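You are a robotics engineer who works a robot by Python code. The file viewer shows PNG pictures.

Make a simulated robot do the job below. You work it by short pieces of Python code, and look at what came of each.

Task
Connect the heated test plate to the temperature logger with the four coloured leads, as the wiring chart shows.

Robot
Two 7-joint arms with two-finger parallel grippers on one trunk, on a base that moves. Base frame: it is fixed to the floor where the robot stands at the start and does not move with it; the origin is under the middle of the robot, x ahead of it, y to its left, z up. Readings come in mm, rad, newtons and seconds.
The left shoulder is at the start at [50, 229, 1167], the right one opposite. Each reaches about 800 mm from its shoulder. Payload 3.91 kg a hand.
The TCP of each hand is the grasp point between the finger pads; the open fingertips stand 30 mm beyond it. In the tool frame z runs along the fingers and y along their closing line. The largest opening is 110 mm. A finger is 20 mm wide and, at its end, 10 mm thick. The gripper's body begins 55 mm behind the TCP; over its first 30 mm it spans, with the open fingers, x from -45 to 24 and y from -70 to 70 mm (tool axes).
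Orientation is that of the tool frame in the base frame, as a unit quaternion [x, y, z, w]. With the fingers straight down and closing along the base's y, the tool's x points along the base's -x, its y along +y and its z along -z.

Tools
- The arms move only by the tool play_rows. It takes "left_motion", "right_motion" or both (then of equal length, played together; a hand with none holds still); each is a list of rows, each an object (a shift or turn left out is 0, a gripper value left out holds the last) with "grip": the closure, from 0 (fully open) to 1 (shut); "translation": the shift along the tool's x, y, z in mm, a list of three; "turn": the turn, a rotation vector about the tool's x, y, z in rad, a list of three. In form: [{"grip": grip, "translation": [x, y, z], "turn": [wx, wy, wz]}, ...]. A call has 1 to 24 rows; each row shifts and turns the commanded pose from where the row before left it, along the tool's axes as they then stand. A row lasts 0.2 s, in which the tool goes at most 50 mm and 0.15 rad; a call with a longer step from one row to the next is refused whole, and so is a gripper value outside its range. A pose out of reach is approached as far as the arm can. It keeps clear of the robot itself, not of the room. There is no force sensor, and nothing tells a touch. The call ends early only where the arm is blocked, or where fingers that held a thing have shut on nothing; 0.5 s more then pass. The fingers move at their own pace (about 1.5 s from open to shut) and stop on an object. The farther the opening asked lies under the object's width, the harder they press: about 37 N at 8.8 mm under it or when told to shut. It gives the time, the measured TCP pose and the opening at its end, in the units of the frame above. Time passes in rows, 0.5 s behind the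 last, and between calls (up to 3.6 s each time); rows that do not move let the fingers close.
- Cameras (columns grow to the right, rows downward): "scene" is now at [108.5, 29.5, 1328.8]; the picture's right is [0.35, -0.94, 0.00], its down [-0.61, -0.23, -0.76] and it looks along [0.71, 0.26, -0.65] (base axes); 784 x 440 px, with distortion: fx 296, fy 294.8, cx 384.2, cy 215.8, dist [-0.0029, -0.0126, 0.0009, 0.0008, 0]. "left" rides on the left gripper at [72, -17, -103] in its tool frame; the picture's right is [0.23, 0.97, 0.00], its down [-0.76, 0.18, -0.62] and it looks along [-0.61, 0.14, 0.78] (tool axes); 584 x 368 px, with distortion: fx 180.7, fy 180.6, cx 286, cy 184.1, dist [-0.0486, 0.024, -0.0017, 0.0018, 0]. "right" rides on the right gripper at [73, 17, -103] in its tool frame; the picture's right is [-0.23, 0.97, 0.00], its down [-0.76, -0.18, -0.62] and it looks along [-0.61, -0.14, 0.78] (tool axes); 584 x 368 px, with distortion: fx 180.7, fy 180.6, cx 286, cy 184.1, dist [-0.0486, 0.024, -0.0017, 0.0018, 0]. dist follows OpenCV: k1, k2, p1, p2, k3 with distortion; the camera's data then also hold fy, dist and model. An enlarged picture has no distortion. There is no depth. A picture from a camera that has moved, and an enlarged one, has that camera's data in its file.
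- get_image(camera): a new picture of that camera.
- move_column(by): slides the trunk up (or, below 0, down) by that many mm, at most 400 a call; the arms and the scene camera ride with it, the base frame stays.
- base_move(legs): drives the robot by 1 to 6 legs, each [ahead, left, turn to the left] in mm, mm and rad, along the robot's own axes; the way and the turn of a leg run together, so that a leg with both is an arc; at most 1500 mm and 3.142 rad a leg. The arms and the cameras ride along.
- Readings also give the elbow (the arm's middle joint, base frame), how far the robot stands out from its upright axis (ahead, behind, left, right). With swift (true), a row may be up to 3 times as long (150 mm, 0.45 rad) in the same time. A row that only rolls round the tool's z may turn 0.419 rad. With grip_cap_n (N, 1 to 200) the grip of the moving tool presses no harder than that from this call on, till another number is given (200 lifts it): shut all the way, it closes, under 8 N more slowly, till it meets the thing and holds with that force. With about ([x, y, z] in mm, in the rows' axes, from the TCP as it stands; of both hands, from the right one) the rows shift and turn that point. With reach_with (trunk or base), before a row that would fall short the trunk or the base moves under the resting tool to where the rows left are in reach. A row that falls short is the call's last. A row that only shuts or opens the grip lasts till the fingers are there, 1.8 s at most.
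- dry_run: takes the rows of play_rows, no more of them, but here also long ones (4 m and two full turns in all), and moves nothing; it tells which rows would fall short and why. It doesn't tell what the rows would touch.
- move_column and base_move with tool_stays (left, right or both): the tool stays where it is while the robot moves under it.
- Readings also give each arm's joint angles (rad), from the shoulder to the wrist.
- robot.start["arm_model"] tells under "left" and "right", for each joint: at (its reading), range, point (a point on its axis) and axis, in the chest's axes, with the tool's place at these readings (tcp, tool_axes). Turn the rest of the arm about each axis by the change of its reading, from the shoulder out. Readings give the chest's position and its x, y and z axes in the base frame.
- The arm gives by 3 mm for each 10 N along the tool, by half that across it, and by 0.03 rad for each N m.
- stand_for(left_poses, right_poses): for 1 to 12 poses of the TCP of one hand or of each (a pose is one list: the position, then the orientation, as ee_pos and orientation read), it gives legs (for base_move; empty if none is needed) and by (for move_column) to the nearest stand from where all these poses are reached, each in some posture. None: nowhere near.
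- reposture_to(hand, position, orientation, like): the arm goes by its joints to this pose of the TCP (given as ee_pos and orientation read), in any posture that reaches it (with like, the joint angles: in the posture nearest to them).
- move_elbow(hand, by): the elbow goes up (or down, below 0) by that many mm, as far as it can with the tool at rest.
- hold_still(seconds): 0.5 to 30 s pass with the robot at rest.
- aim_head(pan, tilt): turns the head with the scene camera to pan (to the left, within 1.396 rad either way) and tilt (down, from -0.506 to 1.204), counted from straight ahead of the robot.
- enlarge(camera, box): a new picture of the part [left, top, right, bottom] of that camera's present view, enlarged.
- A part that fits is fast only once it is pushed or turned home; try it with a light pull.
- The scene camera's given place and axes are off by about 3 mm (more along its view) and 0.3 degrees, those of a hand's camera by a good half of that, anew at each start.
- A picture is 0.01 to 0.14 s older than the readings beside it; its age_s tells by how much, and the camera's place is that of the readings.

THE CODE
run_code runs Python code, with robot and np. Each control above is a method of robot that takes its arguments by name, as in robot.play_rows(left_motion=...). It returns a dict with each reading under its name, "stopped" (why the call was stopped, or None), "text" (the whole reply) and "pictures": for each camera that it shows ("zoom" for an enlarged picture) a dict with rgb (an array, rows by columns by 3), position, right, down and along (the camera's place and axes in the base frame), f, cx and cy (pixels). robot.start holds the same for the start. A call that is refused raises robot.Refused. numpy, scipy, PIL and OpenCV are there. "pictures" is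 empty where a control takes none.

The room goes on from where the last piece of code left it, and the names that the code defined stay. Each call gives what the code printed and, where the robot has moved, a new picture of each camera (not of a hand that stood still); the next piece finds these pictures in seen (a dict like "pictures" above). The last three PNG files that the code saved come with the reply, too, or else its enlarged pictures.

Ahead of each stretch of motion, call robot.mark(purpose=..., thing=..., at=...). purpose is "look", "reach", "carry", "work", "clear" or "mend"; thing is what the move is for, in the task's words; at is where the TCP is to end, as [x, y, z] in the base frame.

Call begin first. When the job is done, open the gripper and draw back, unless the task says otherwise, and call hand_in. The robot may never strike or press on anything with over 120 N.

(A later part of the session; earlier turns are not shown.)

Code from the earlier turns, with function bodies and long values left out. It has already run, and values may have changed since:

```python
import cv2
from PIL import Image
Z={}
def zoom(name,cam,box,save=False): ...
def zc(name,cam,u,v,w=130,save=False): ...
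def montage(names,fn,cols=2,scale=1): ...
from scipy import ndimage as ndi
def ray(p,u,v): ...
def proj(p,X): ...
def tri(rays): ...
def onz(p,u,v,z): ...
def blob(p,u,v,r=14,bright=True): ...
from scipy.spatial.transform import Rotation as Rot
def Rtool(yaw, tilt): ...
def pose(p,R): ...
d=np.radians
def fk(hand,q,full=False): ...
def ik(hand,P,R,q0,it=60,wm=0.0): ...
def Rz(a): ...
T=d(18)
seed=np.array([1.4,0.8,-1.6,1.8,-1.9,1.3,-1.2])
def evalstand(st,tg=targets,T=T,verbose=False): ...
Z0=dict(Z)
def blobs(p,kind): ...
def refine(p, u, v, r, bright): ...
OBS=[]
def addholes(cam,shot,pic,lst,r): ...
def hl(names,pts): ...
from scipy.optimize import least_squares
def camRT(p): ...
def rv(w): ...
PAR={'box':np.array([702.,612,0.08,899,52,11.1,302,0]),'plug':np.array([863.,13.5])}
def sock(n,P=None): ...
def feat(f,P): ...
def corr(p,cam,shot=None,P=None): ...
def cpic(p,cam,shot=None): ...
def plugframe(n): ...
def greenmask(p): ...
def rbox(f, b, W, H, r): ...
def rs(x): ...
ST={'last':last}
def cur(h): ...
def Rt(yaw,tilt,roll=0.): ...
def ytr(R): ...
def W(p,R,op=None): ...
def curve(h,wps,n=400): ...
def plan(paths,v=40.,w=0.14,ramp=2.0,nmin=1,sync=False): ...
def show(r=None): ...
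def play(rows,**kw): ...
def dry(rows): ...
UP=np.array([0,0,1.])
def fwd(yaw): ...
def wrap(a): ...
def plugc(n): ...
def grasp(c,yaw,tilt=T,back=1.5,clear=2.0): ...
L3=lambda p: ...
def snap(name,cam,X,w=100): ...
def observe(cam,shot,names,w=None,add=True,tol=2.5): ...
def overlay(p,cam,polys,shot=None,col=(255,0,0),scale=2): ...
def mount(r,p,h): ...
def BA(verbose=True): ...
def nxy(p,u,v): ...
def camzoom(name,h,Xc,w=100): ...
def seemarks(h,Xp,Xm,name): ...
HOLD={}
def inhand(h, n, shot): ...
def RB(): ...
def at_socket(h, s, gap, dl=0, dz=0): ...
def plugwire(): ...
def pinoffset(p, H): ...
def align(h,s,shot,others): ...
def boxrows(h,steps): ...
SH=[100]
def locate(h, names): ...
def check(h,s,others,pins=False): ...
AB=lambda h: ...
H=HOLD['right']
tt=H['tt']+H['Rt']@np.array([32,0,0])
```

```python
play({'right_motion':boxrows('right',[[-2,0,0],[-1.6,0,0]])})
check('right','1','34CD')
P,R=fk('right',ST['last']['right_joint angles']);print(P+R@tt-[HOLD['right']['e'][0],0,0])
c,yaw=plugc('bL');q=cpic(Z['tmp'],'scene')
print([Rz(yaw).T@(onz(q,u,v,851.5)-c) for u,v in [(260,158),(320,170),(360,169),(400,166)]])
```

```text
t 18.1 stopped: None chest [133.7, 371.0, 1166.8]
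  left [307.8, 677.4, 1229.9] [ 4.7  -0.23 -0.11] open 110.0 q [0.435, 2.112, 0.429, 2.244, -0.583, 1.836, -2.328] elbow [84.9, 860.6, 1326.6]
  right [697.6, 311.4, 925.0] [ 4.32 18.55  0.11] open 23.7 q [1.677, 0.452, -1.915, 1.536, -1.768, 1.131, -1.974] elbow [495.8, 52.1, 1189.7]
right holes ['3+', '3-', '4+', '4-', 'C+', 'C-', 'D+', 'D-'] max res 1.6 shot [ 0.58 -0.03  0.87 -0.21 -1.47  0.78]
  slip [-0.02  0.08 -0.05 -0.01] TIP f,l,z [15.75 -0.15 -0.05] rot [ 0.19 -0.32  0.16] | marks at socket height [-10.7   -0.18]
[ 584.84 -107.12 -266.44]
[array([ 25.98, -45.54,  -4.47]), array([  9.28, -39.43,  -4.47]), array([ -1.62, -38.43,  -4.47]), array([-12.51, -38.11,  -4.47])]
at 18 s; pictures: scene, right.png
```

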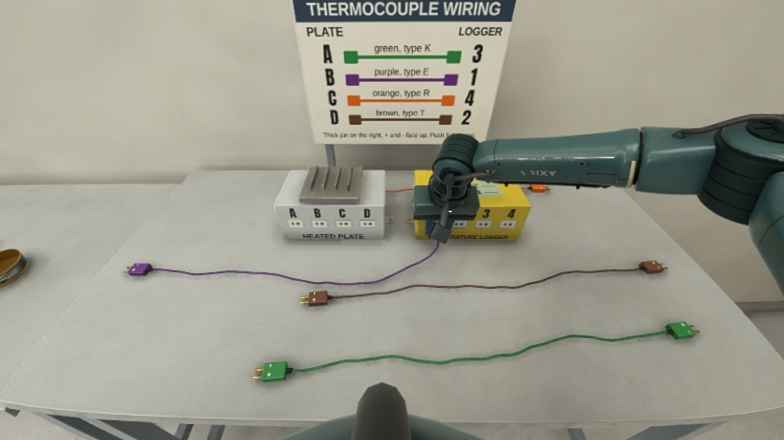

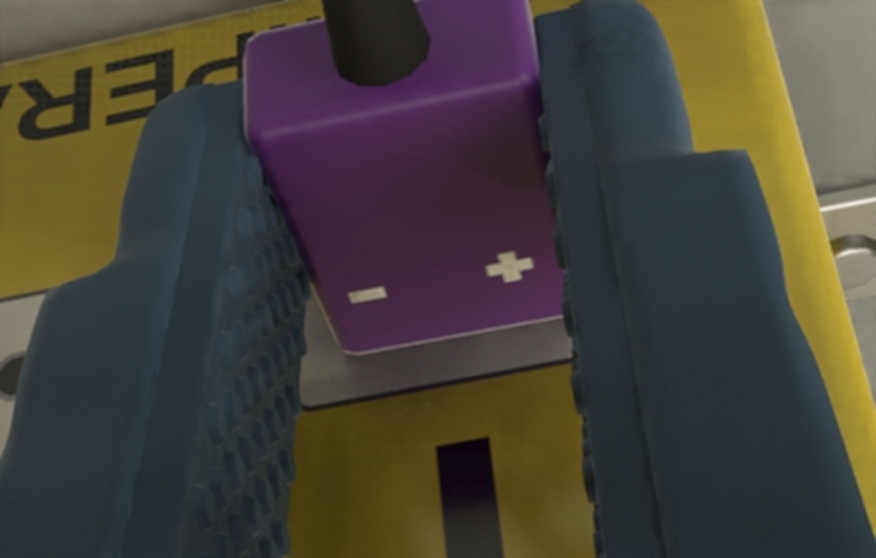

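```python
P0,R0=cur('right')
robot.mark(purpose="clear",thing="purple lead's plug in logger socket 1",at=L3(P0))
play({'right_motion':[{'grip':1-36/110}]})
c,yaw=plugc('bR');g,Rg=grasp(c,yaw)
rows=plan({'right':[W(P0-50*R0[:,2],R0),W(np.array([640,100,990]),Rt(d(-38),T)),W(g+UP*80,Rg),W(g+UP*30,Rg)]})
dry(rows)
robot.mark(purpose="reach",thing="brown lead, logger-end plug",at=L3(g))
play(rows)
def tochest(P,R):
    r=ST['last'];Rb=np.array(r['chest axes']).T;return Rb.T@(P-np.array(r['chest position'])),Rb.T@R
def fromchest(P):
    r=ST['last'];return np.array(r['chest axes']).T@P+np.array(r['chest position'])
c,yaw=plugc('bL');gl,Rgl=grasp(c,yaw)
Ph,Rh=gl+UP*110+np.array([-15,25,0]),Rt(yaw-0.35,T)
ql,err,mg,el=ik('left',*tochest(Ph,Rh),seed,80,0.02);print(ql,err,el)
q0=np.array(ST['last']['left_joint angles'])
for s in np.linspace(0,1,11):
    P,R,pts,_=fk('left',q0+(ql-q0)*s,True);print(round(s,1),fromchest(P),np.degrees(ytr(R)),fromchest(pts[3]))
```

```text
t 18.7 stopped: None chest [133.2, 371.2, 1166.9]
  left [307.4, 677.5, 1230.0] [ 4.7  -0.12 -0.11] open 110.0 q [0.435, 2.112, 0.429, 2.244, -0.583, 1.836, -2.328] elbow [84.9, 860.6, 1326.6]
  right [695.8, 311.7, 924.9] [ 4.32 18.55  0.11] open 35.9 q [1.677, 0.452, -1.915, 1.538, -1.772, 1.131, -1.969] elbow [495.8, 52.1, 1189.7]
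every row is in reach
t 22.0 stopped: None chest [131.9, 370.6, 1167.3]
  left [307.4, 677.5, 1230.0] [ 4.7  -0.12 -0.11] open 110.0 q [0.436, 2.11, 0.429, 2.246, -0.583, 1.836, -2.327] elbow [84.9, 860.6, 1326.6]
  right [672.9, -119.0, 913.4] [-78.24  17.7   -0.44] open 35.9 q [1.726, 1.1, -2.056, 1.286, -1.721, 1.288, -1.457] elbow [377.9, -105.9, 1182.9]
[ 1.94  0.48 -1.97  1.91 -1.47  1.54 -0.45] 7.358286888695879e-13 [317.52 355.43  94.37]
0.0 [ 306.62  676.8  1230.22] [-0.08 -0.04  0.02] [  87.37  859.26 1325.7 ]
0.1 [ 327.98  701.33 1212.61] [ 14.36  -0.7  -10.2 ] [  90.46  884.81 1275.91]
0.2 [ 354.44  713.26 1187.42] [ 27.32  -6.4  -17.63] [ 109.05  902.67 1228.51]
0.3 [ 385.43  709.21 1158.61] [ 38.73 -14.57 -20.52] [ 141.49  912.09 1188.28]
0.4 [ 417.92  688.85 1129.85] [ 47.43 -21.9  -18.79] [ 184.6   912.64 1159.18]
0.5 [ 447.71  655.35 1103.04] [ 52.98 -25.88 -13.72] [ 234.09  904.3  1143.87]
0.6 [ 471.47  614.99 1077.95] [ 56.43 -25.4   -7.  ] [ 285.12  887.38 1143.49]
0.7 [ 488.56  576.05 1053.27] [ 59.63 -20.23  -0.38] [ 332.86  862.57 1157.54]
0.8 [ 501.74  547.13 1028.56] [ 64.14 -10.53   4.27] [ 373.04  830.82 1184.07]
0.9 [ 516.34  535.18 1006.33] [70.33  2.82  4.91] [ 402.38  793.28 1220.03]
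1.0 [537.75 543.71 993.09] [76.81 18.    0.  ] [ 418.77  751.18 1261.67]
at 22 s; pictures: scene, right
```

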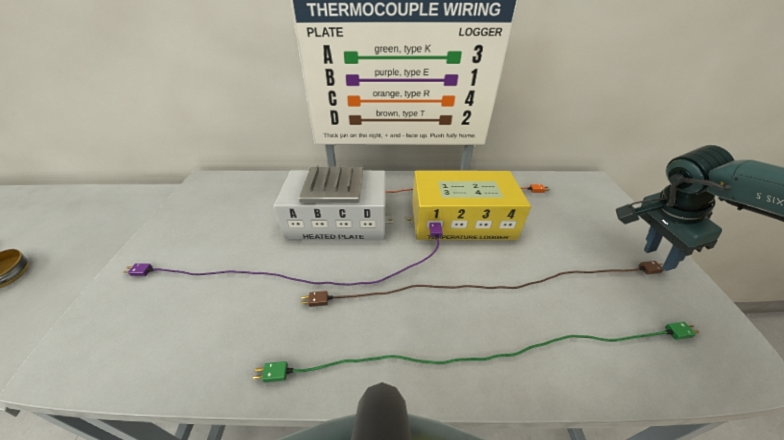

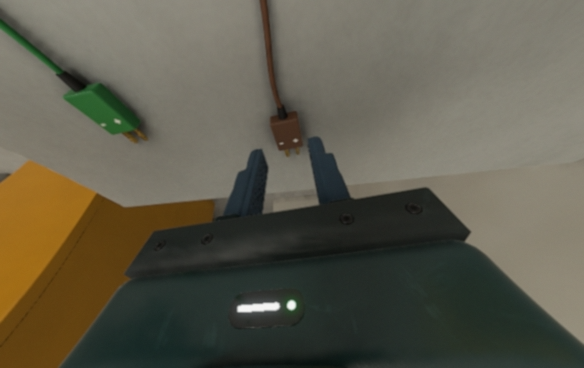

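```python
observe('right',9,['bR','gR'])
robot.mark(purpose="reach",thing="brown lead, plate-end plug",at=L3(gl))
r=robot.reposture_to(hand='left',position=L3(Ph),orientation=L3(Rot.from_matrix(Rh).as_quat()),like=L3(ql));ST['last']=r;show()
full=robot.get_image(camera='left')['pictures']['left']
print({n:proj(cpic(full,'left'),feat(n+'+',PAR))[0] for n in ['A','B','C','D','bL','gL','pL']})
```

```text
bR+ [ 0.41 -0.16]; bR- [ 0.42 -0.18]; gR+ [ 0.86 -0.09]; gR- [ 0.91 -0.08]; 
Traceback (most recent call last):
  File "code32", line 4, in <module>
    r=robot.reposture_to(hand='left',position=L3(Ph),orientation=L3(Rot.from_matrix(Rh).as_quat()),like=L3(ql));ST['last']=r;show()
Refused: it found no way there; nothing moved
at 22 s; pictures: scene, 192_zoom.png, 194_zoom.png
```

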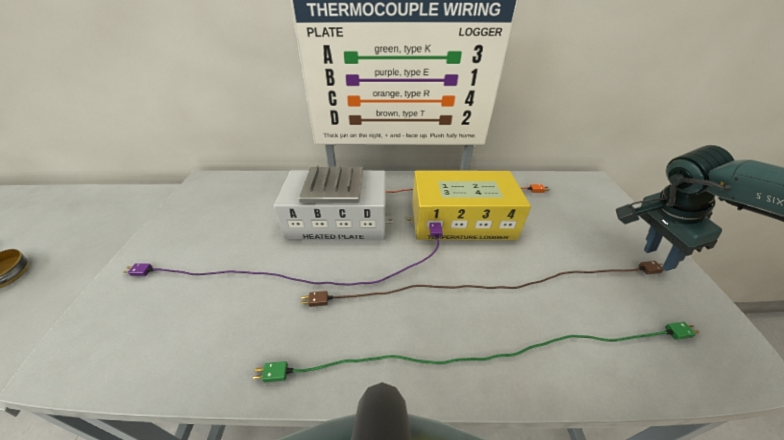

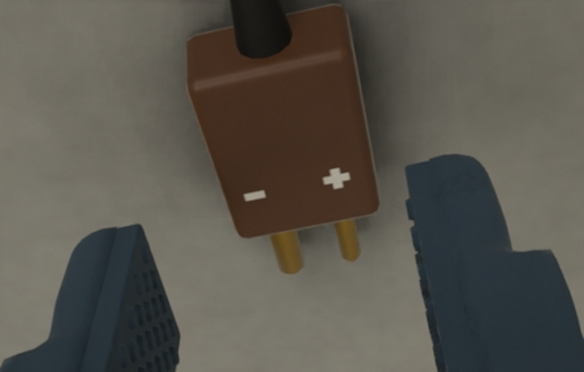

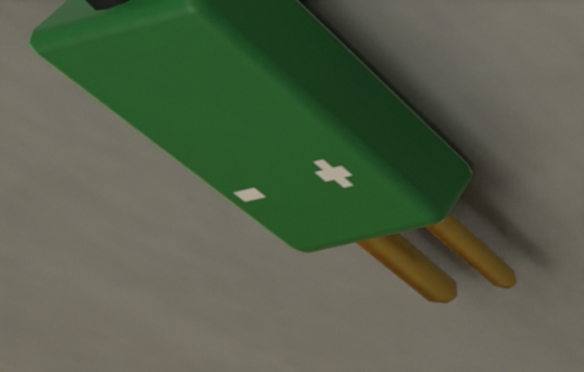

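```python
def dryt(rows):
    r=robot.dry_run(**{k:v[:24] for k,v in rows.items()});print(len(next(iter(rows.values()))),r['text'],[k for k in r if k not in('text','stopped','pictures')])
dryt(plan({'left':[W(Ph,Rh,40),W(gl+UP*30,Rgl,36)]}))
wps=[]
for s in np.linspace(0.2,1,5):
    P,R=fk('left',q0+(ql-q0)*s);wps.append(W(fromchest(P),Rz(0.083)@R))
dryt(plan({'left':wps}))
c,yaw=plugc('pL');gp,Rgp=grasp(c,yaw)
dryt(plan({'left':[W(gp+UP*130,Rgp,40),W(gp+UP*30,Rgp,36)]}))
```

```text
15 left hand would fall short: row 11, 12, 13, 14, 15 (row 11: joint 1, 2 at its end (1 is at the shoulder); short by 8.0 mm and 0.035 rad; another posture of the arm reaches the last pose; with reach_with the robot looks for a place from which the rows are in reach) ['left hand would fall short']
18 left hand would fall short: row 16, 17 (row 16: joint 1, 2 at its end (1 is at the shoulder); short by 4.0 mm and 0.035 rad; another posture of the arm reaches the last pose; with reach_with the robot looks for a place from which the rows are in reach) ['left hand would fall short']
15 every row is in reach ['every row is in reach']
at 22 s; pictures: scene
```

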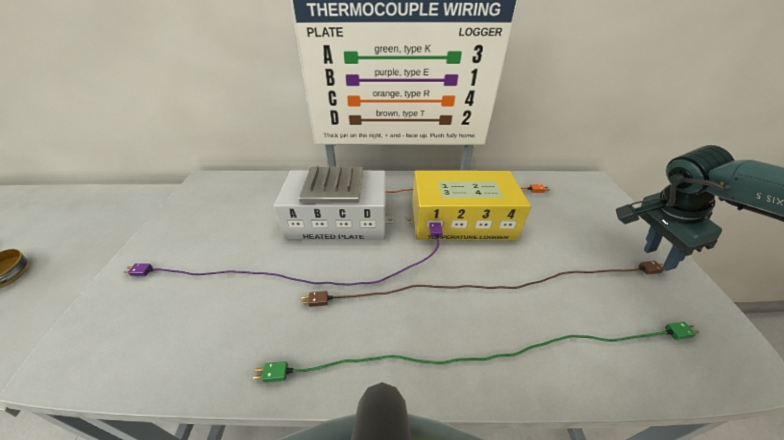

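```python
c,yaw=plugc('bL')
cands=[(gl+UP*60,Rgl),(Ph,Rh),(np.array([520,570,1020.]),Rt(d(65),d(10))),(np.array([490,600,1050.]),Rt(d(55),d(5))),(np.array([450,640,1080.]),Rt(d(45),0))]
done=False
for P_,R_ in cands:
    for sd_,wm in ((np.array([1.62,0.34,-1.96,1.65,-1.59,1.51,-0.13]),0),(seed,0.02)):
        q_,err,mg,el=ik('left',*tochest(P_,R_),sd_,80,wm)
        try:
            r=robot.reposture_to(hand='left',position=L3(P_),orientation=L3(Rot.from_matrix(R_).as_quat()),like=L3(q_))
            ST['last']=r;print('OK',P_,q_);show();done=True;break
        except robot.Refused as ex: print(P_,q_,ex)
    if done:break
```

```text
[552.78 518.73 943.09] [ 1.73  0.38 -1.9   1.72 -1.51  1.59 -0.15] it found no way there; nothing moved
[552.78 518.73 943.09] [ 1.79  0.36 -1.97  1.72 -1.46  1.53 -0.15] it found no way there; nothing moved
[537.78 543.73 993.09] [ 1.85  0.51 -1.88  1.91 -1.52  1.62 -0.44] it found no way there; nothing moved
[537.78 543.73 993.09] [ 1.94  0.48 -1.97  1.91 -1.47  1.54 -0.45] it found no way there; nothing moved
OK [ 520.  570. 1020.] [ 1.91  0.72 -1.82  2.05 -1.48  1.55 -0.8 ]
t 26.0 stopped: None chest [132.4, 371.8, 1165.1]
  left [520.5, 569.3, 1020.3] [64.93  9.86  0.12] open 110.0 q [1.873, 0.721, -1.78, 2.047, -1.496, 1.585, -0.796] elbow [383.9, 811.5, 1236.6]
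  right [673.0, -118.9, 913.4] [-78.13  17.89  -0.31] open 35.9 q [1.731, 1.1, -2.059, 1.288, -1.721, 1.288, -1.457] elbow [377.9, -105.9, 1182.9]
at 26 s; pictures: scene, left
```

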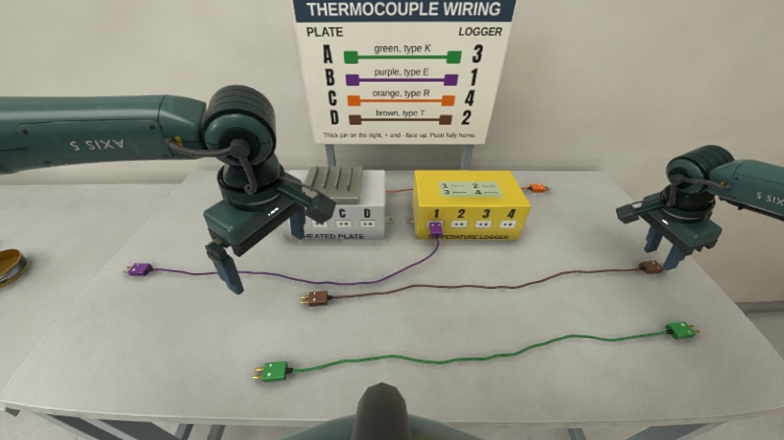

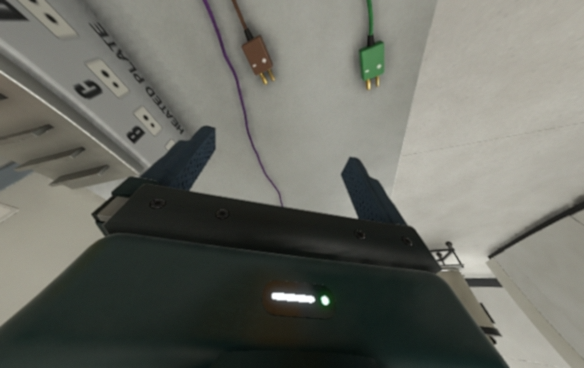

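```python
ims=observe('left',10,['bL','gL','B','C']);BA(2)
CMD={}
gl,Rgl=grasp(*plugc('bL'));gr,Rgr=grasp(*plugc('bR'))
rows=plan({'left':[W(gl+UP*75,Rgl,40),W(gl+UP*30,Rgl,35),W(gl,Rgl,35)],'right':[W(gr+UP*18,Rgr),W(gr,Rgr)]},v=22,ramp=2.5)
dryt(rows)
robot.mark(purpose="reach",thing="brown lead's two plugs",at=L3(gl))
play(rows);print(gl,gr)
ims=observe('left',11,['bL','A'])+observe('right',11,['bR']);BA(False)
montage(ims,'m.png')
```

```text
bL+ [-0.82 -1.11]; bL- [-0.8  -1.05]; gL+ [-0.74 -1.29]; gL- [-0.74 -1.21]; B+ [-0.7  -0.85]; B- [-0.77 -0.93]; C+ [-0.74 -0.86]; C- [-0.81 -0.94]; 
rms 0.54 bad []
box [703.02 611.6    4.24 899.58  52.01  11.08 300.06  -0.11] +- [0.52 0.46 0.06 1.12 0.03 0.01 0.16 0.07]
plug [862.68  13.46] +- [1.13 0.02]
m_scene [ 0.63  2.08  1.72  4.22 -2.15  2.37] +- [0.76 1.06 0.9  1.07 1.26 1.2 ]
m_left [ 1.46  1.93 -0.99  0.49  1.38  0.18] +- [0.64 0.98 0.9  1.18 1.06 1.09]
m_right [-0.33 -0.3   0.74 -1.24 -2.16  1.34] +- [0.42 0.92 0.74 0.8  0.93 0.78]
11 every row is in reach ['every row is in reach']
t 28.5 stopped: None chest [132.3, 371.8, 1165.3]
  left [550.6, 520.4, 882.1] [101.78  18.29  -0.42] open 34.4 q [1.616, 0.354, -1.96, 1.682, -1.614, 1.51, -0.119] elbow [454.6, 718.1, 1173.3]
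  right [676.0, -118.6, 881.4] [-78.5   17.83   0.  ] open 35.9 q [1.656, 1.072, -2.063, 1.246, -1.721, 1.213, -1.44] elbow [386.3, -100.9, 1171.4]
[552.99 518.65 882.91] [ 674.42 -119.04  882.91]
bL+ [-0.28  0.25]; bL- [-0.27  0.23]; A+ [ 0.28 -0.19]; A- [ 0.27 -0.18]; 
bR+ [-0.69  0.6 ]; bR- [-0.64  0.59]; 
rms 0.53 bad []
at 29 s; pictures: scene, right, left, m.png
```

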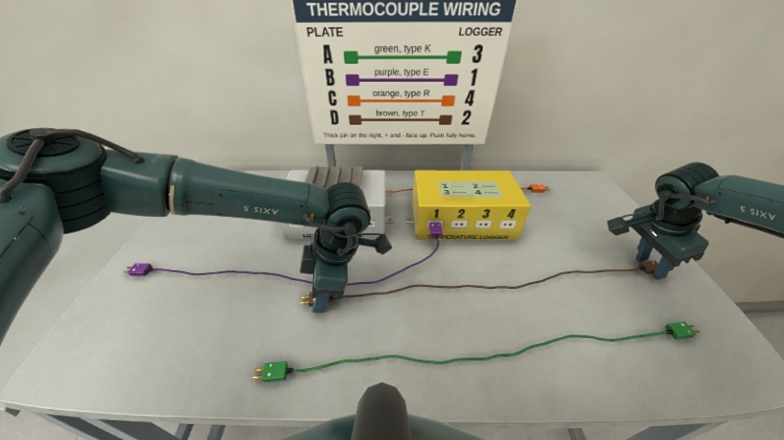

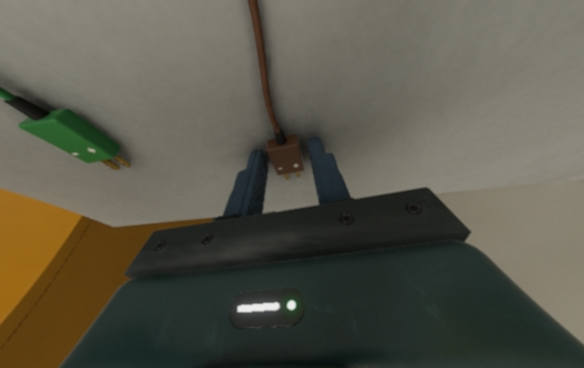

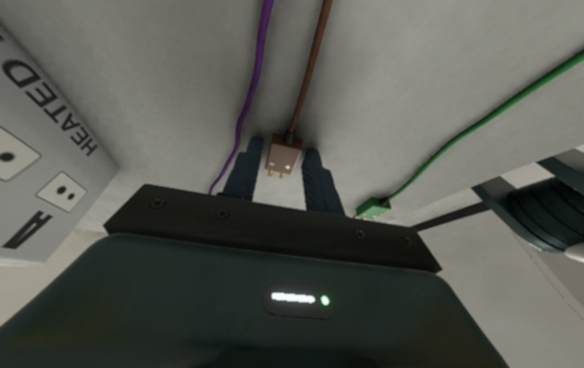

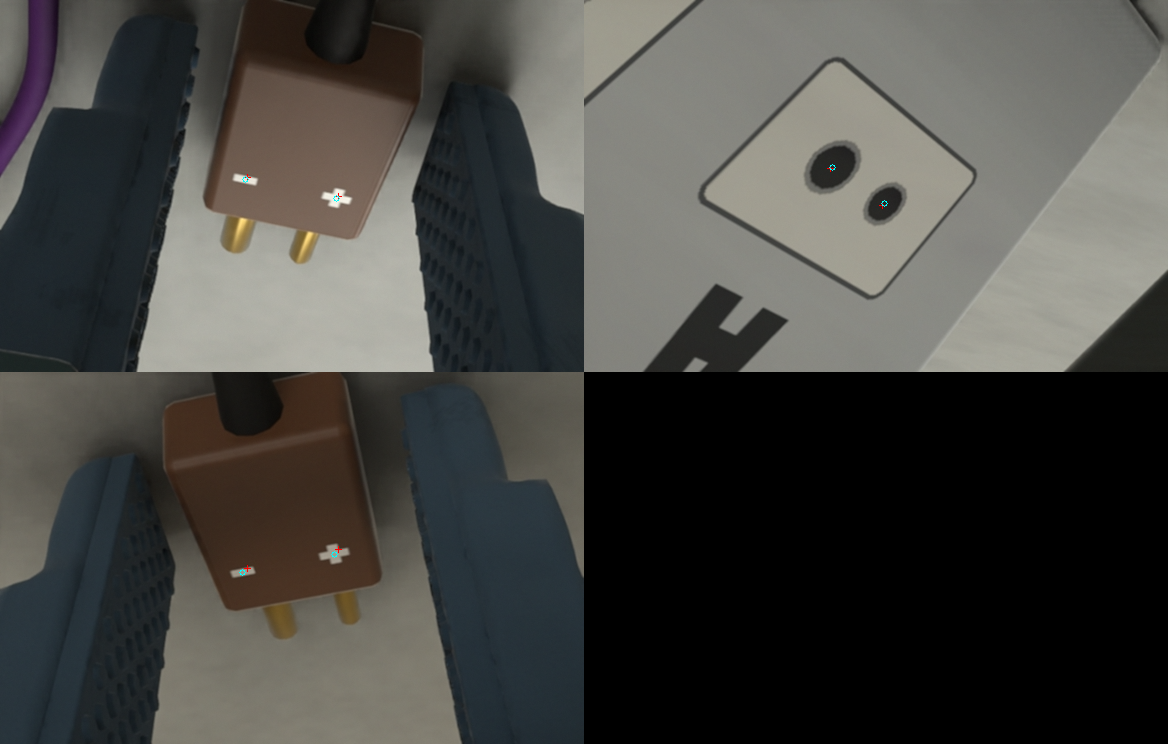

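```python
observe('right',11,['gR']);observe('left',11,['gL']);BA(False)
play({'left_motion':[{'grip':1.0}],'right_motion':[{'grip':1.0}]})
inhand('left','bL',11);inhand('right','bR',11)
assert 22<ST['last']['left_grip_width']<26 and 22<ST['last']['right_grip_width']<26
Pl,Rl=cur('left');Pr,Rr=cur('right')
paths={'left':[W(Pl+UP*60+[0,-5,0],Rl),W(at_socket('left','D',115,20,40)[0],Rt(d(35),T)),W(*at_socket('left','D',50,0,5)),W(*at_socket('left','D',6))],
'right':[W(Pr+UP*70+[-15,25,0],Rr),W(at_socket('right','2',115,-40,40)[0],Rt(d(-15),T)),W(*at_socket('right','2',50,0,5)),W(*at_socket('right','2',6))]}
rows=plan(paths,v=38,sync=True);dryt(rows)
robot.mark(purpose="carry",thing="brown lead to plate socket D and logger socket 2",at=L3(at_socket('left','D',6)[0]))
play(rows)
check('left','D','ABC',True);check('right','2','34D',True)
```

```text
gR+ [-0.31  0.45]; gR- [-0.26  0.44]; 
gL+ [-0.1   0.24]; gL- [-0.13  0.23]; 
rms 0.53 bad []
t 29.3 stopped: None chest [132.3, 371.8, 1165.3]
  left [550.6, 520.4, 882.1] [101.78  18.29  -0.42] open 23.6 q [1.616, 0.354, -1.96, 1.682, -1.614, 1.51, -0.119] elbow [454.6, 718.1, 1173.3]
  right [676.0, -118.7, 881.5] [-78.5   17.83   0.  ] open 23.7 q [1.656, 1.073, -2.063, 1.246, -1.721, 1.213, -1.44] elbow [386.3, -100.9, 1171.4]
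bL sep 13.466094351764893 yaw marks/hand 103.27336256081173 101.7789256752112 centre in tool [-0.27 -1.29 27.75] in cam [ -3.   -24.02 150.55]
bR sep 13.442858025775436 yaw marks/hand -77.90561184708656 -78.4966565724853 centre in tool [-2.15 -1.01 27.64] in cam [  0.49 -23.17 149.59]
17 every row is in reach ['every row is in reach']
t 33.2 stopped: None chest [131.7, 369.8, 1167.3]
  left [670.3, 453.3, 925.5] [ 4.35 18.18 -0.35] open 23.7 q [1.663, 0.276, -1.894, 1.478, -1.765, 1.168, -1.871] elbow [460.3, 691.6, 1187.5]
  right [680.1, 258.0, 924.9] [ 4.15 17.73 -0.18] open 23.7 q [1.719, 0.613, -1.97, 1.674, -1.775, 1.105, -1.995] elbow [474.9, 6.1, 1197.2]
left holes ['A+', 'A-', 'B+', 'B-'] max res 0.4 shot [ 0.13  0.52  0.9   0.   -0.67 -1.44]
pins [0.95 3.   0.95 3.8 ]
  slip [ 0.08 -0.09  0.08 -0.04] TIP f,l,z [-2.18  0.01  0.1 ] rot [-0.26 -0.04  0.12] | marks at socket height [-28.41  -0.34]
right holes ['4+', '4-', 'D+', 'D-'] max res 3.0 shot [ 0.57  0.49  0.11 -0.7  -1.5  -0.5 ]
pins [0.5  3.3  0.15 3.8 ]
  slip [-0.03  0.03 -0.08 -0.01] TIP f,l,z [-7.45 -0.19 -1.78] rot [-0.14  0.02 -0.06] | marks at socket height [-35.79  -0.14]
at 33 s; pictures: scene, right, left, left.png, right.png
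```

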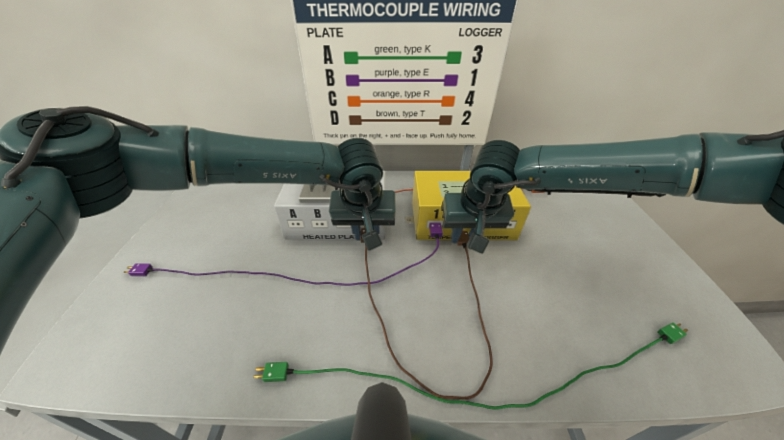

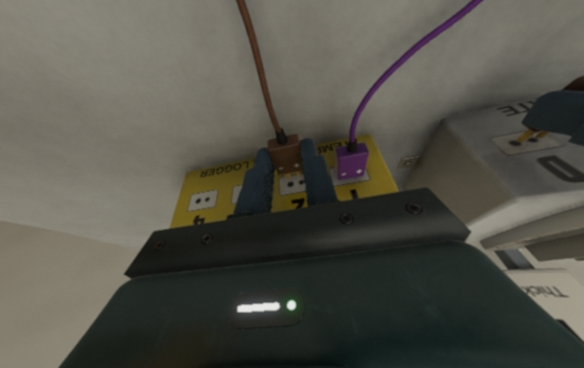

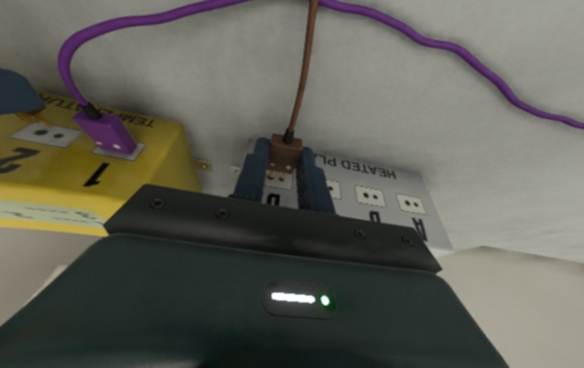

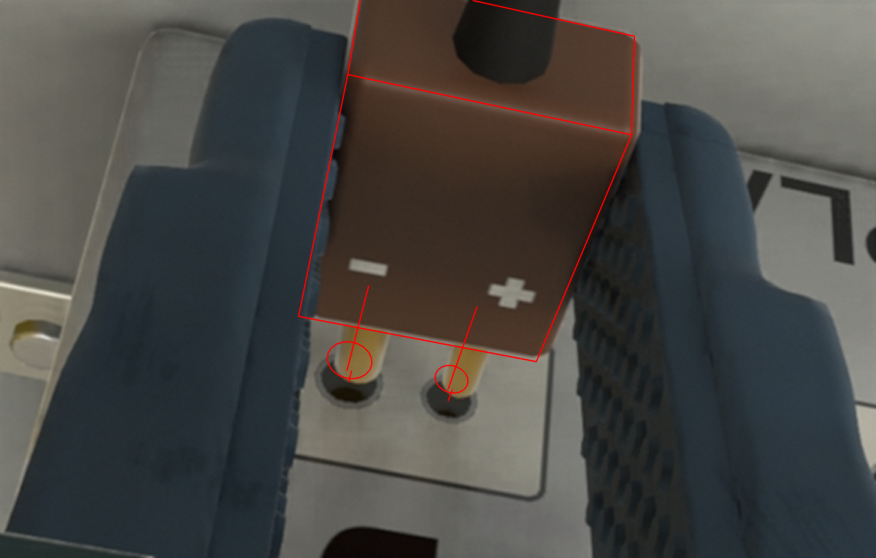

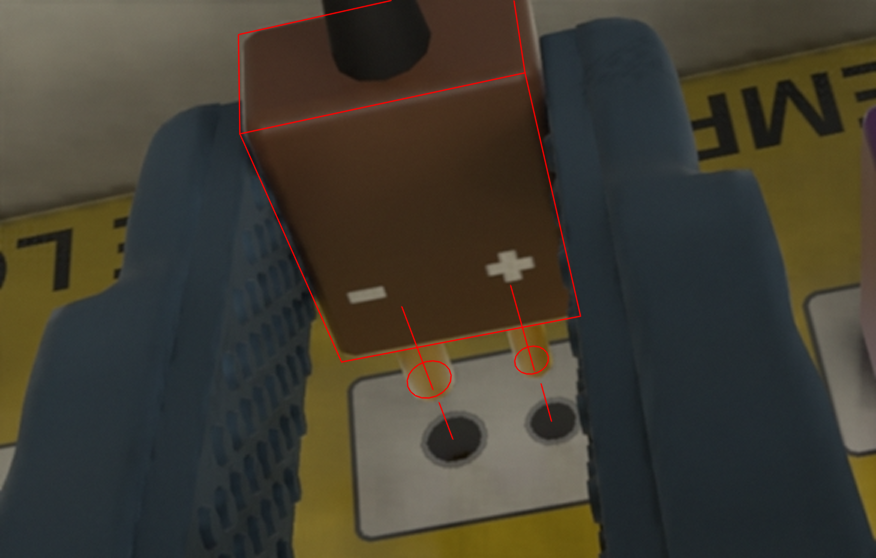

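```python
from scipy.spatial import ConvexHull
GEO=dict(L=34.,W=25.,H=13.,r=2.0,rp=1.6,rm=2.05,mk=np.array([[5.8,6.73,6.9],[5.8,-6.73,6.9]]))
def cp(p,X): return np.stack([p['cx']+p['f']*X[:,0]/X[:,2],p['cy']+p['f']*X[:,1]/X[:,2]],1)
def silh(p,R,t,held=False):
    # R,t: plug in camera frame. returns model points, image normals, kind
    B=rbox(17,17,25,13,GEO['r'])+[0,0,6.5];uv=cp(p,B@R.T+t);hull=ConvexHull(uv);V=hull.vertices
    eye=-R.T@t;ppm=p['f']/t[2];pts=[];nrm=[];kind=[]
    def segd(q,a,b):
        s=np.clip((q-a)@(b-a)/((b-a)@(b-a)),0,1);return np.linalg.norm(q-a-s*(b-a))
    ex=[(cp(p,np.array([a,b],float)@R.T+t),w) for a,b,w in [((-17,0,0),(-45,0,0),5.8),((17,5.55,0),(32,5.55,0),2.6),((17,-5.55,0),(32,-5.55,0),3.0)]]
    V=np.r_[V,V[0]];cum=np.r_[0,np.cumsum(np.linalg.norm(np.diff(uv[V],axis=0),axis=1))]
    for s in np.arange(0,cum[-1],0.6*ppm):
        i=np.searchsorted(cum,s,'right')-1;a=(s-cum[i])/(cum[i+1]-cum[i]);X=B[V[i]]*(1-a)+B[V[i+1]]*a
        q=cp(p,X[None]@R.T+t)[0];e=uv[V[i+1]]-uv[V[i]];n=np.array([e[1],-e[0]])/np.linalg.norm(e)
        if any(segd(q,*ab)<w*ppm for ab,w in ex):continue
        if held and abs(X[1])>10.6 and X[0]>-14.5:continue
        pts.append(X);nrm.append(n);kind.append(0)
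    for y,r_ in((5.55,GEO['rp']),(-5.55,GEO['rm'])):
        for x in np.arange(18,29.3,0.5):
            c=np.array([x,y,0]);w=np.cross([1,0,0],c-eye);w/=np.linalg.norm(w)
            for s in(1,-1):
                X=c+s*r_*w;q3=cp(p,np.array([X,c,X+[1,0,0]])@R.T+t);q=q3[0]
                if (hull.equations[:,:2]@q+hull.equations[:,2]).max()<0.7*ppm:continue
                e=q3[2]-q;n=np.array([e[1],-e[0]])/np.linalg.norm(e);n*=np.sign(n@(q-q3[1]))
                pts.append(X);nrm.append(n);kind.append(1)
    return np.array(pts),np.array(nrm),np.array(kind)
def findedges(p,R,t,held=False,rng=1.2):
    X,N,K=silh(p,R,t,held);uv=cp(p,X@R.T+t);ppm=p['f']/t[2]
    im=p['rgb'].astype(np.float32)+4;ch=im/im.sum(2,keepdims=True)
    lab=np.concatenate([(im-im.mean(2,keepdims=True))*1.0,0.25*im.mean(2,keepdims=True)],2)
    lab=ndi.gaussian_filter(lab,(0.9,0.9,0));s=np.arange(-rng*ppm-1,rng*ppm+1.01,0.25)
    Q=uv[:,None]+N[:,None]*s[None,:,None]
    prof=np.stack([ndi.map_coordinates(lab[...,c],[Q[...,1],Q[...,0]],order=3,mode='nearest') for c in range(4)],2)
    g=np.linalg.norm(np.gradient(prof,axis=1),axis=2)*4;k=g.argmax(1)
    Hh,Ww=im.shape[:2]
    ok=(k>1)&(k<len(s)-2)&(g.max(1)>2)&(uv[:,0]>8)&(uv[:,0]<Ww-8)&(uv[:,1]>8)&(uv[:,1]<Hh-8)
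    return X[ok],N[ok],K[ok],(uv+N*s[k][:,None])[ok]
# calibrate mark offsets on the table views
views=sorted(set((o[0],o[1],o[2],o[3][:-1]) for o in OBS if len(o[3])==3))
views=[v for v in views if Z[v[2]]['f']/np.linalg.norm(Z[v[2]]['position']-plugc(v[3])[0])>3.5]
names=sorted(set(v[3] for v in views));x=np.zeros(1+3*len(names)+5)
def pose_of(v,x):
    c,yaw=plugc(v[3]);i=6+3*names.index(v[3]);c=c+Rz(yaw)@np.array([x[i],x[i+1],x[0]]);Rc,tc=corr(Z[v[2]],v[0],v[1])
    return Rc.T@Rz(yaw+x[i+2]/57.3),Rc.T@(c-tc)
for it in range(3):
    E=[findedges(Z[v[2]],*pose_of(v,x),rng=1.2 if it==0 else 0.7) for v in views]
    def rs(x):
        out=[]
        for v,(X,N,K,U) in zip(views,E):
            R,t=pose_of(v,x);p=Z[v[2]];ppm=p['f']/t[2]
            X2=np.where(K[:,None]==0,X*(1+x[1:4]/[34,25,13]),X+[0,0,x[5]])
            out.append(((cp(p,X2@R.T+t)-U)*N).sum(1)+K*x[4]*ppm)
        return np.concatenate(out)
    s=least_squares(rs,x,loss='cauchy',f_scale=0.7);x=s.x
    print(len(views),'dz,dL,dW,dH,dr,pinz',x[:6],'med',np.median(np.abs(s.fun)))
print(dict(zip(names,x[6:].reshape(-1,3))));CAL=x.copy()
```

```text
21 dz,dL,dW,dH,dr,pinz [ 0.08 -0.19 -0.26 -0.35  0.22  0.05] med 0.3884551439714694
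21 dz,dL,dW,dH,dr,pinz [ 0.08 -0.17 -0.25 -0.35  0.21  0.05] med 0.34849632189327406
21 dz,dL,dW,dH,dr,pinz [ 0.08 -0.16 -0.25 -0.35  0.21  0.05] med 0.35859847094525654
{'bL': array([-0.19,  0.53, -0.8 ]), 'bR': array([-0.24,  0.5 , -0.78]), 'gL': array([-0.22,  0.52, -0.75]), 'gR': array([-0.18,  0.51, -0.86]), 'oR': array([-0.23,  0.45, -0.66]), 'pL': array([-0.13,  0.41, -0.68]), 'pR': array([-0.22,  0.43, -0.81])}
at 33 s; pictures: none, as the robot has not moved
```

```python
GEO.update(rp=1.8,rm=2.27,mk=np.array([[5.91,6.31,6.82],[6.10,-7.15,6.82]]))
def plugc(n):
    x,y,yaw=PAR['P_'+n];return np.array([x,y,PAR['plug'][0]-6.82])+Rz(yaw)@np.array([-6.0,0.5,0]),wrap(yaw-d(0.78))
def fitheld(h,name='held'):
    H=HOLD[h];m=seemarks(h,*H['marks'],name);p=Z[name]
    H.setdefault('R0',H['R'].copy());H.setdefault('m0',np.mean(H['marks'],0))
    slip=np.array([a[:2]*X[2]-X[:2] for a,X in zip(m,H['marks'])]).ravel()
    mm=GEO['mk'].mean(0);dist0=np.linalg.norm(H['m0']);muv=cp(p,np.array(m))
    def ps(x):
        R=H['R0']@rv(x[3:]/57.3);return R,H['m0']+x[:3]-R@mm
    x=np.zeros(6);x[:2]=(np.mean(m,0)*H['m0'][2]-H['m0'])[:2]
    for it in range(3):
        X,N,K,U=findedges(p,*ps(x),held=True,rng=1.2 if it==0 else 0.7)
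        X=np.where(K[:,None]==0,X*(1+CAL[1:4]/[34,25,13]),X)
        def rs(x):
            R,t=ps(x)
            return np.r_[((cp(p,X@R.T+t)-U)*N).sum(1)/1.2,(cp(p,GEO['mk']@R.T+t)-muv).ravel()/0.3,(np.linalg.norm(H['m0']+x[:3])-dist0)/H.get('sd',0.25),x[3:]/np.array(H.get('sr',[1,0.7,2]))]
        s=least_squares(rs,x,loss='soft_l1');x=s.x
    H['R'],H['t']=ps(x);print('  slip',slip,'fit',x,'n',len(X))
    return m,p
def plugwire():
    out=[]
    for s,r_ in((1,1.8),(-1,2.27)):
        out.append([(17,s*5.55,0),(32,s*5.55,0)])
        out.append([(30,s*5.55+r_*np.cos(a),r_*np.sin(a)) for a in np.linspace(0,2*np.pi,20)])
    return [np.array(o,float) for o in out]
def check(h,s,others,pins=False):
    Rc,tc=locate(h,others);H=HOLD[h]
    if pins: m,p=fitheld(h)
    else:
        m=seemarks(h,*H['marks'],'held');p=Z['held'];print('  slip',np.array([a[:2]*X[2]-X[:2] for a,X in zip(m,H['marks'])]).ravel())
    Rp=Rc@H['R'];c=tc+Rc@H['t']
    tip=c+Rp@np.array([32,0,0]);e=RB().T@(tip-sock(s));a=Rot.from_matrix(RB().T@Rp).as_rotvec()
    X=np.mean([tc+(Rc@k)*(sock(s)[2]+6.82-tc[2])/(Rc@k)[2] for k in m],0)
    print('  TIP f,l,z',e,'rot',np.degrees(a),'| marks at socket height',(RB().T@(X-sock(s)))[:2])
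    im=cv2.resize(p['rgb'],None,fx=1.5,fy=1.5,interpolation=cv2.INTER_CUBIC)
    if pins:
        q=dict(p);q.update(position=tc,right=Rc[:,0],down=Rc[:,1],along=Rc[:,2])
        for Pl in [w@Rp.T+c for w in plugwire()]+[[feat(s+k,PAR),feat(s+k,PAR)+RB()@np.array([e[0],0,0])] for k in '+-']:
            uv=(proj(q,np.array(Pl))+0.5)*1.5-0.5;cv2.polylines(im,[(uv*16).round().astype(np.int32)],False,(255,0,0),1,cv2.LINE_AA,4)
        for u,v in (cp(p,silh(p,H['R'],H['t'],True)[0]@H['R'].T+H['t'])+0.5)*1.5-0.5: cv2.circle(im,(int(round(u)),int(round(v))),1,(0,255,255),-1)
    Image.fromarray(im).save(h+'.png');H.update(e=e,a=a,cam=(Rc,tc))
check('left','D','AB2',True);check('right','2','24',True)
```

```text
left holes ['A+', 'A-', 'B+', 'B-', '2+', '2-'] max res 0.5 shot [ 0.2   0.62  0.61  0.17 -1.62 -2.15]
  slip [ 0.08 -0.09  0.08 -0.04] fit [ 0.09 -0.07  0.09  0.21  0.42  0.77] n 69
  TIP f,l,z [-2.62  0.36  0.12] rot [-0.11  0.38  0.86] | marks at socket height [-28.21  -0.4 ]
right holes ['2+', '2-', '4+', '4-'] max res 0.2 shot [ 0.11  0.56  0.23 -0.42  0.16 -0.64]
  slip [-0.03  0.03 -0.08 -0.01] fit [-0.04  0.01  0.07  0.22  0.2  -0.33] n 71
  TIP f,l,z [-7.56 -0.39 -1.88] rot [ 0.13  0.22 -0.31] | marks at socket height [-35.7   -0.38]
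at 33 s; pictures: left.png, right.png
```

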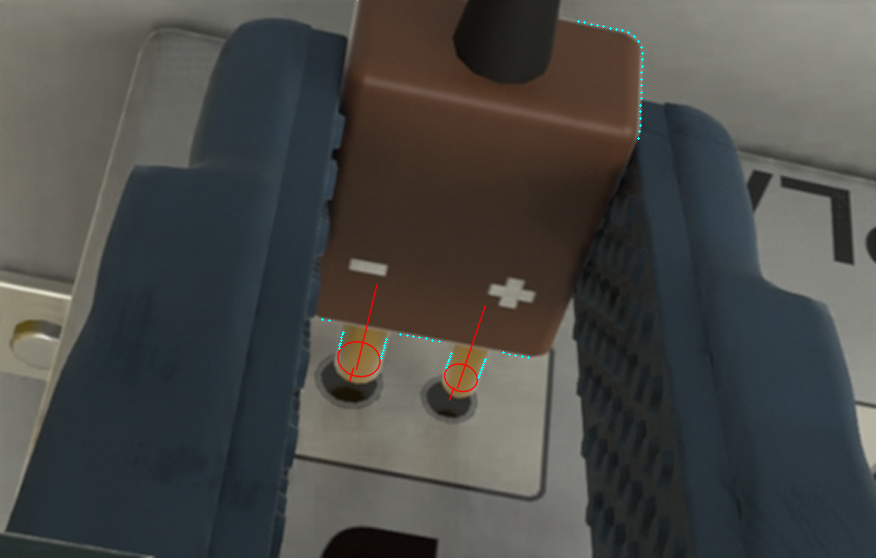

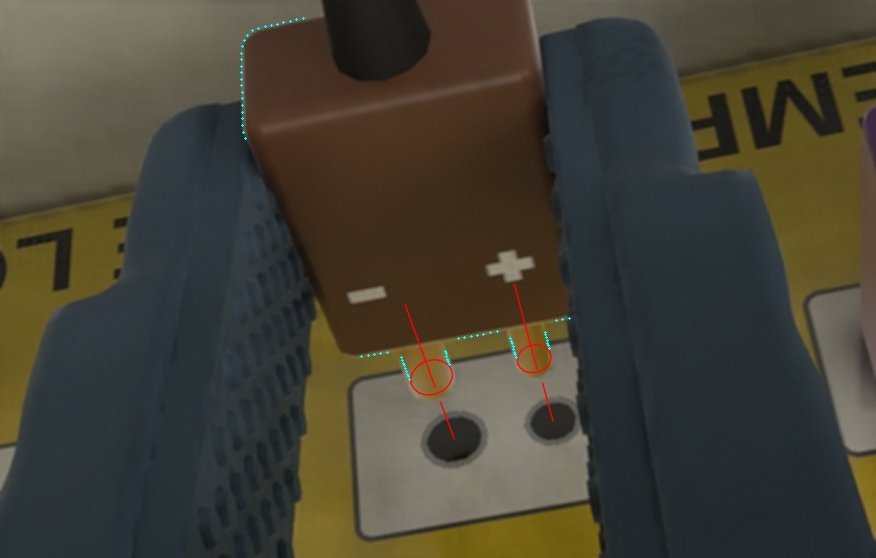

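```python
def tiprows(h,steps):
    # steps: shift of the pin tips (f,l,z) and turn about them, in box axes
    P,R=cur(h);H=HOLD[h];tp=H['tt']+H['Rt']@np.array([32,0,0]);out=[]
    for s in steps:
        s=np.r_[s,np.zeros(6-len(s))];w=R.T@RB()@s[3:];t=R.T@RB()@s[:3]+tp-rv(w)@tp
        out.append({'translation':L3(t),'turn':L3(w)});R=R@rv(w)
    return out
def enter(hs,depth=4.0):
    rows={}
    for h in hs:
        H=HOLD[h];e=H['e'];a=H['a']*[1,0.5,1];f1=max(0,(-2.5-e[0])*0.6);rest=depth-e[0]-f1
        rows[h+'_motion']=tiprows(h,[np.r_[f1,-e[1],-e[2],-a]]+[[rest/4,0,0]]*4);H['cmd']=depth
    return play(rows)
def home(hs,over=5.0,pull=0.6):
    rows={}
    for h in hs:
        H=HOLD[h];e=H['e'];run=15.5-e[0]
        rows[h+'_motion']=tiprows(h,[[run*0.25,-e[1]*0.7,-e[2]*0.5],[run*0.3,0,0],[run*0.25,0,0],[run*0.2,0,0,0,-0.003],[over*0.5,0,0,0,-0.003],[over*0.5,0,0,0,-0.003],[0,0,0],[0,0,0],[0,0,0],[-over*0.5,0,0,0,0.0045],[-over*0.5,0,0,0,0.0045],[-pull,0,0]])
    return play(rows)
robot.mark(purpose="work",thing="brown lead's plugs into sockets D and 2",at=L3(at_socket('left','D',-15.5)[0]))
enter(['left','right'])
check('left','D','AB');check('right','2','34')
```

```text
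t 34.5 stopped: None chest [131.8, 369.6, 1167.2]
  left [676.0, 453.0, 924.4] [ 3.32 18.07 -0.3 ] open 23.7 q [1.658, 0.272, -1.89, 1.449, -1.754, 1.162, -1.915] elbow [462.1, 691.9, 1188.5]
  right [690.9, 257.4, 926.7] [ 4.75 17.96 -0.05] open 23.7 q [1.712, 0.595, -1.962, 1.628, -1.761, 1.1, -2.035] elbow [477.1, 10.2, 1196.7]
left holes ['A+', 'A-', 'B+', 'B-'] max res 0.3 shot [ 0.51  0.73 -0.46 -0.62  0.49  1.59]
  slip [ 0.07 -0.09  0.07 -0.05]
  TIP f,l,z [ 3.49  0.01 -0.43] rot [-0.11  0.58 -0.15] | marks at socket height [-22.65  -0.37]
right holes ['3-', '4+', '4-'] max res 0.4 shot [-0.36 -0.41  0.87  0.25  0.36 -0.51]
  slip [-0.03  0.03 -0.07 -0.01]
  TIP f,l,z [ 3.49  0.42 -0.11] rot [0.09 0.13 0.11] | marks at socket height [-22.58  -0.06]
at 34 s; pictures: scene, right, left, left.png, right.png
```

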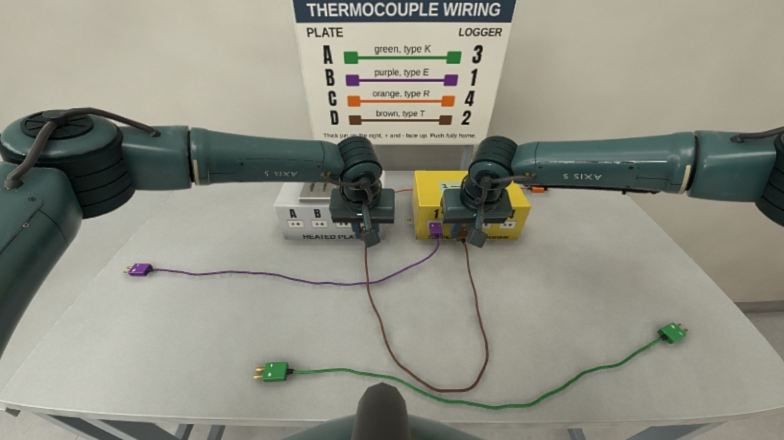

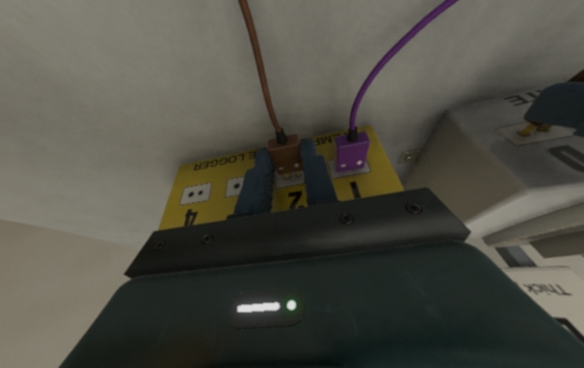

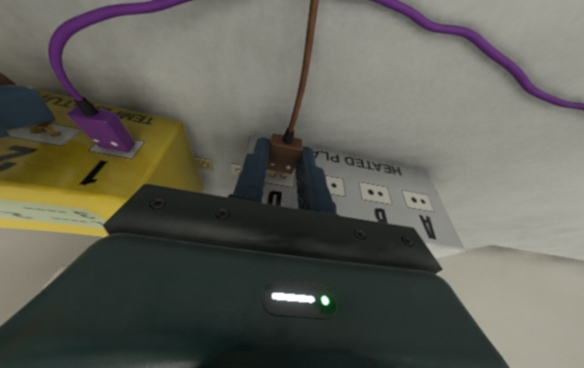

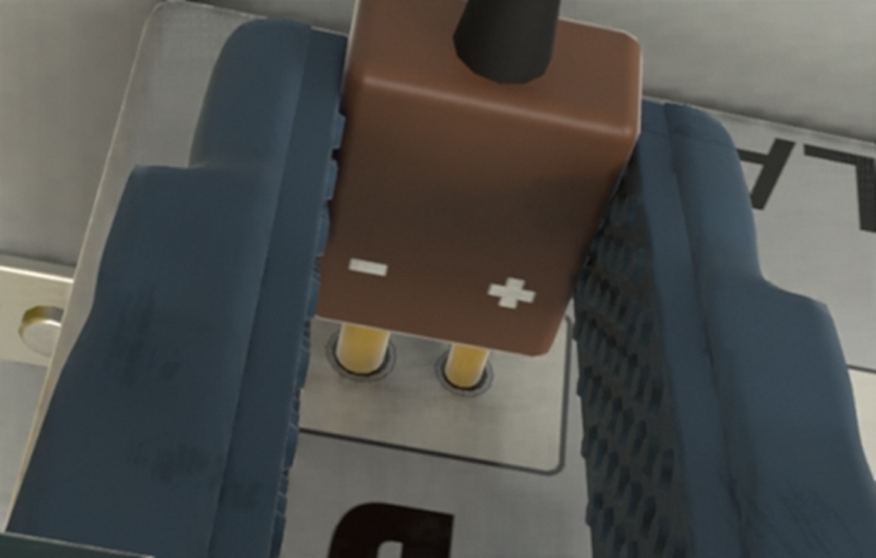

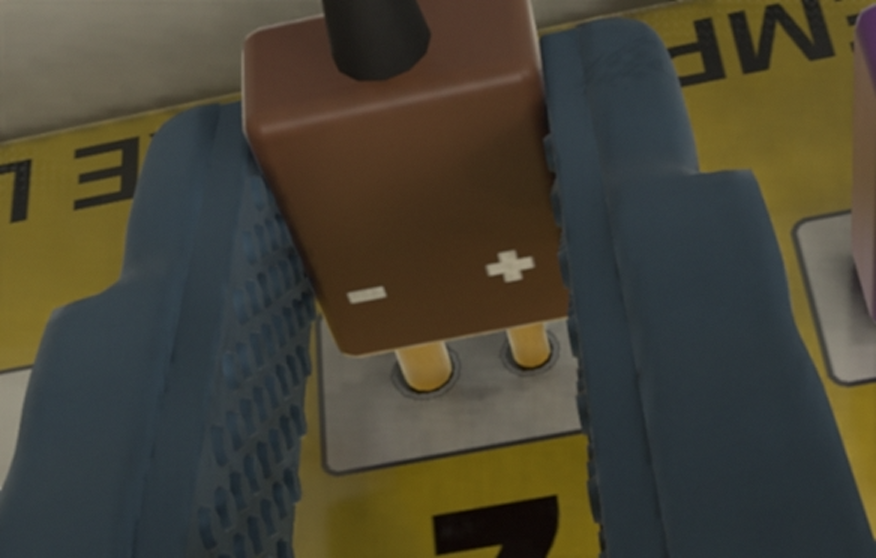

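```python
def press(hs,over=5.5):
    rows={}
    for h in hs:
        H=HOLD[h];e=H['e'];run=15.5-H['cmd'];H['cmd']=15.5+over
        rows[h+'_motion']=tiprows(h,[[run*0.25,-e[1]*0.7,-e[2]*0.5],[run*0.3,0,0],[run*0.25,0,0],[run*0.2,0,0,0,-0.004],[over*0.5,0,0,0,-0.004],[over*0.5,0,0,0,-0.002]])
    return play(rows)
def pull(hs,to=14.9):
    rows={}
    for h in hs:
        H=HOLD[h];b=H['cmd']-to;H['cmd']=to
        rows[h+'_motion']=tiprows(h,[[-b*0.4,0,0,0,0.004],[-b*0.4,0,0,0,0.004],[-b*0.2,0,0,0,0.002]])
    return play(rows)
press(['left','right'],6)
check('left','D','AB');check('right','2','34')
zc('disp','scene',470,195,90,True);
```

```text
t 35.9 stopped: None chest [129.7, 371.5, 1166.8]
  left [687.4, 453.4, 926.2] [ 3.47 17.6  -0.07] open 23.6 q [1.644, 0.246, -1.881, 1.37, -1.73, 1.164, -1.974] elbow [460.4, 685.6, 1183.9]
  right [702.7, 257.8, 926.8] [ 4.62 17.37 -0.13] open 23.7 q [1.698, 0.567, -1.95, 1.552, -1.726, 1.103, -2.089] elbow [483.5, 18.7, 1194.8]
left holes ['A+', 'A-', 'B+', 'B-'] max res 0.3 shot [ 0.65 -0.59  0.74  0.37 -0.62  0.68]
  slip [ 0.05 -0.1   0.07 -0.09]
  TIP f,l,z [15.82  0.26 -0.69] rot [ 0.09  0.92 -0.08] | marks at socket height [-10.44  -0.22]
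right holes ['3-', '4+', '4-'] max res 0.2 shot [ 0.3  -0.29  0.44  0.23  0.38  0.32]
  slip [-0.02  0.02 -0.01 -0.02]
  TIP f,l,z [15.62 -0.05 -0.18] rot [ 0.16  0.7  -0.04] | marks at socket height [-10.14  -0.46]
at 36 s; pictures: scene, right, left, left.png, right.png, disp.png
```

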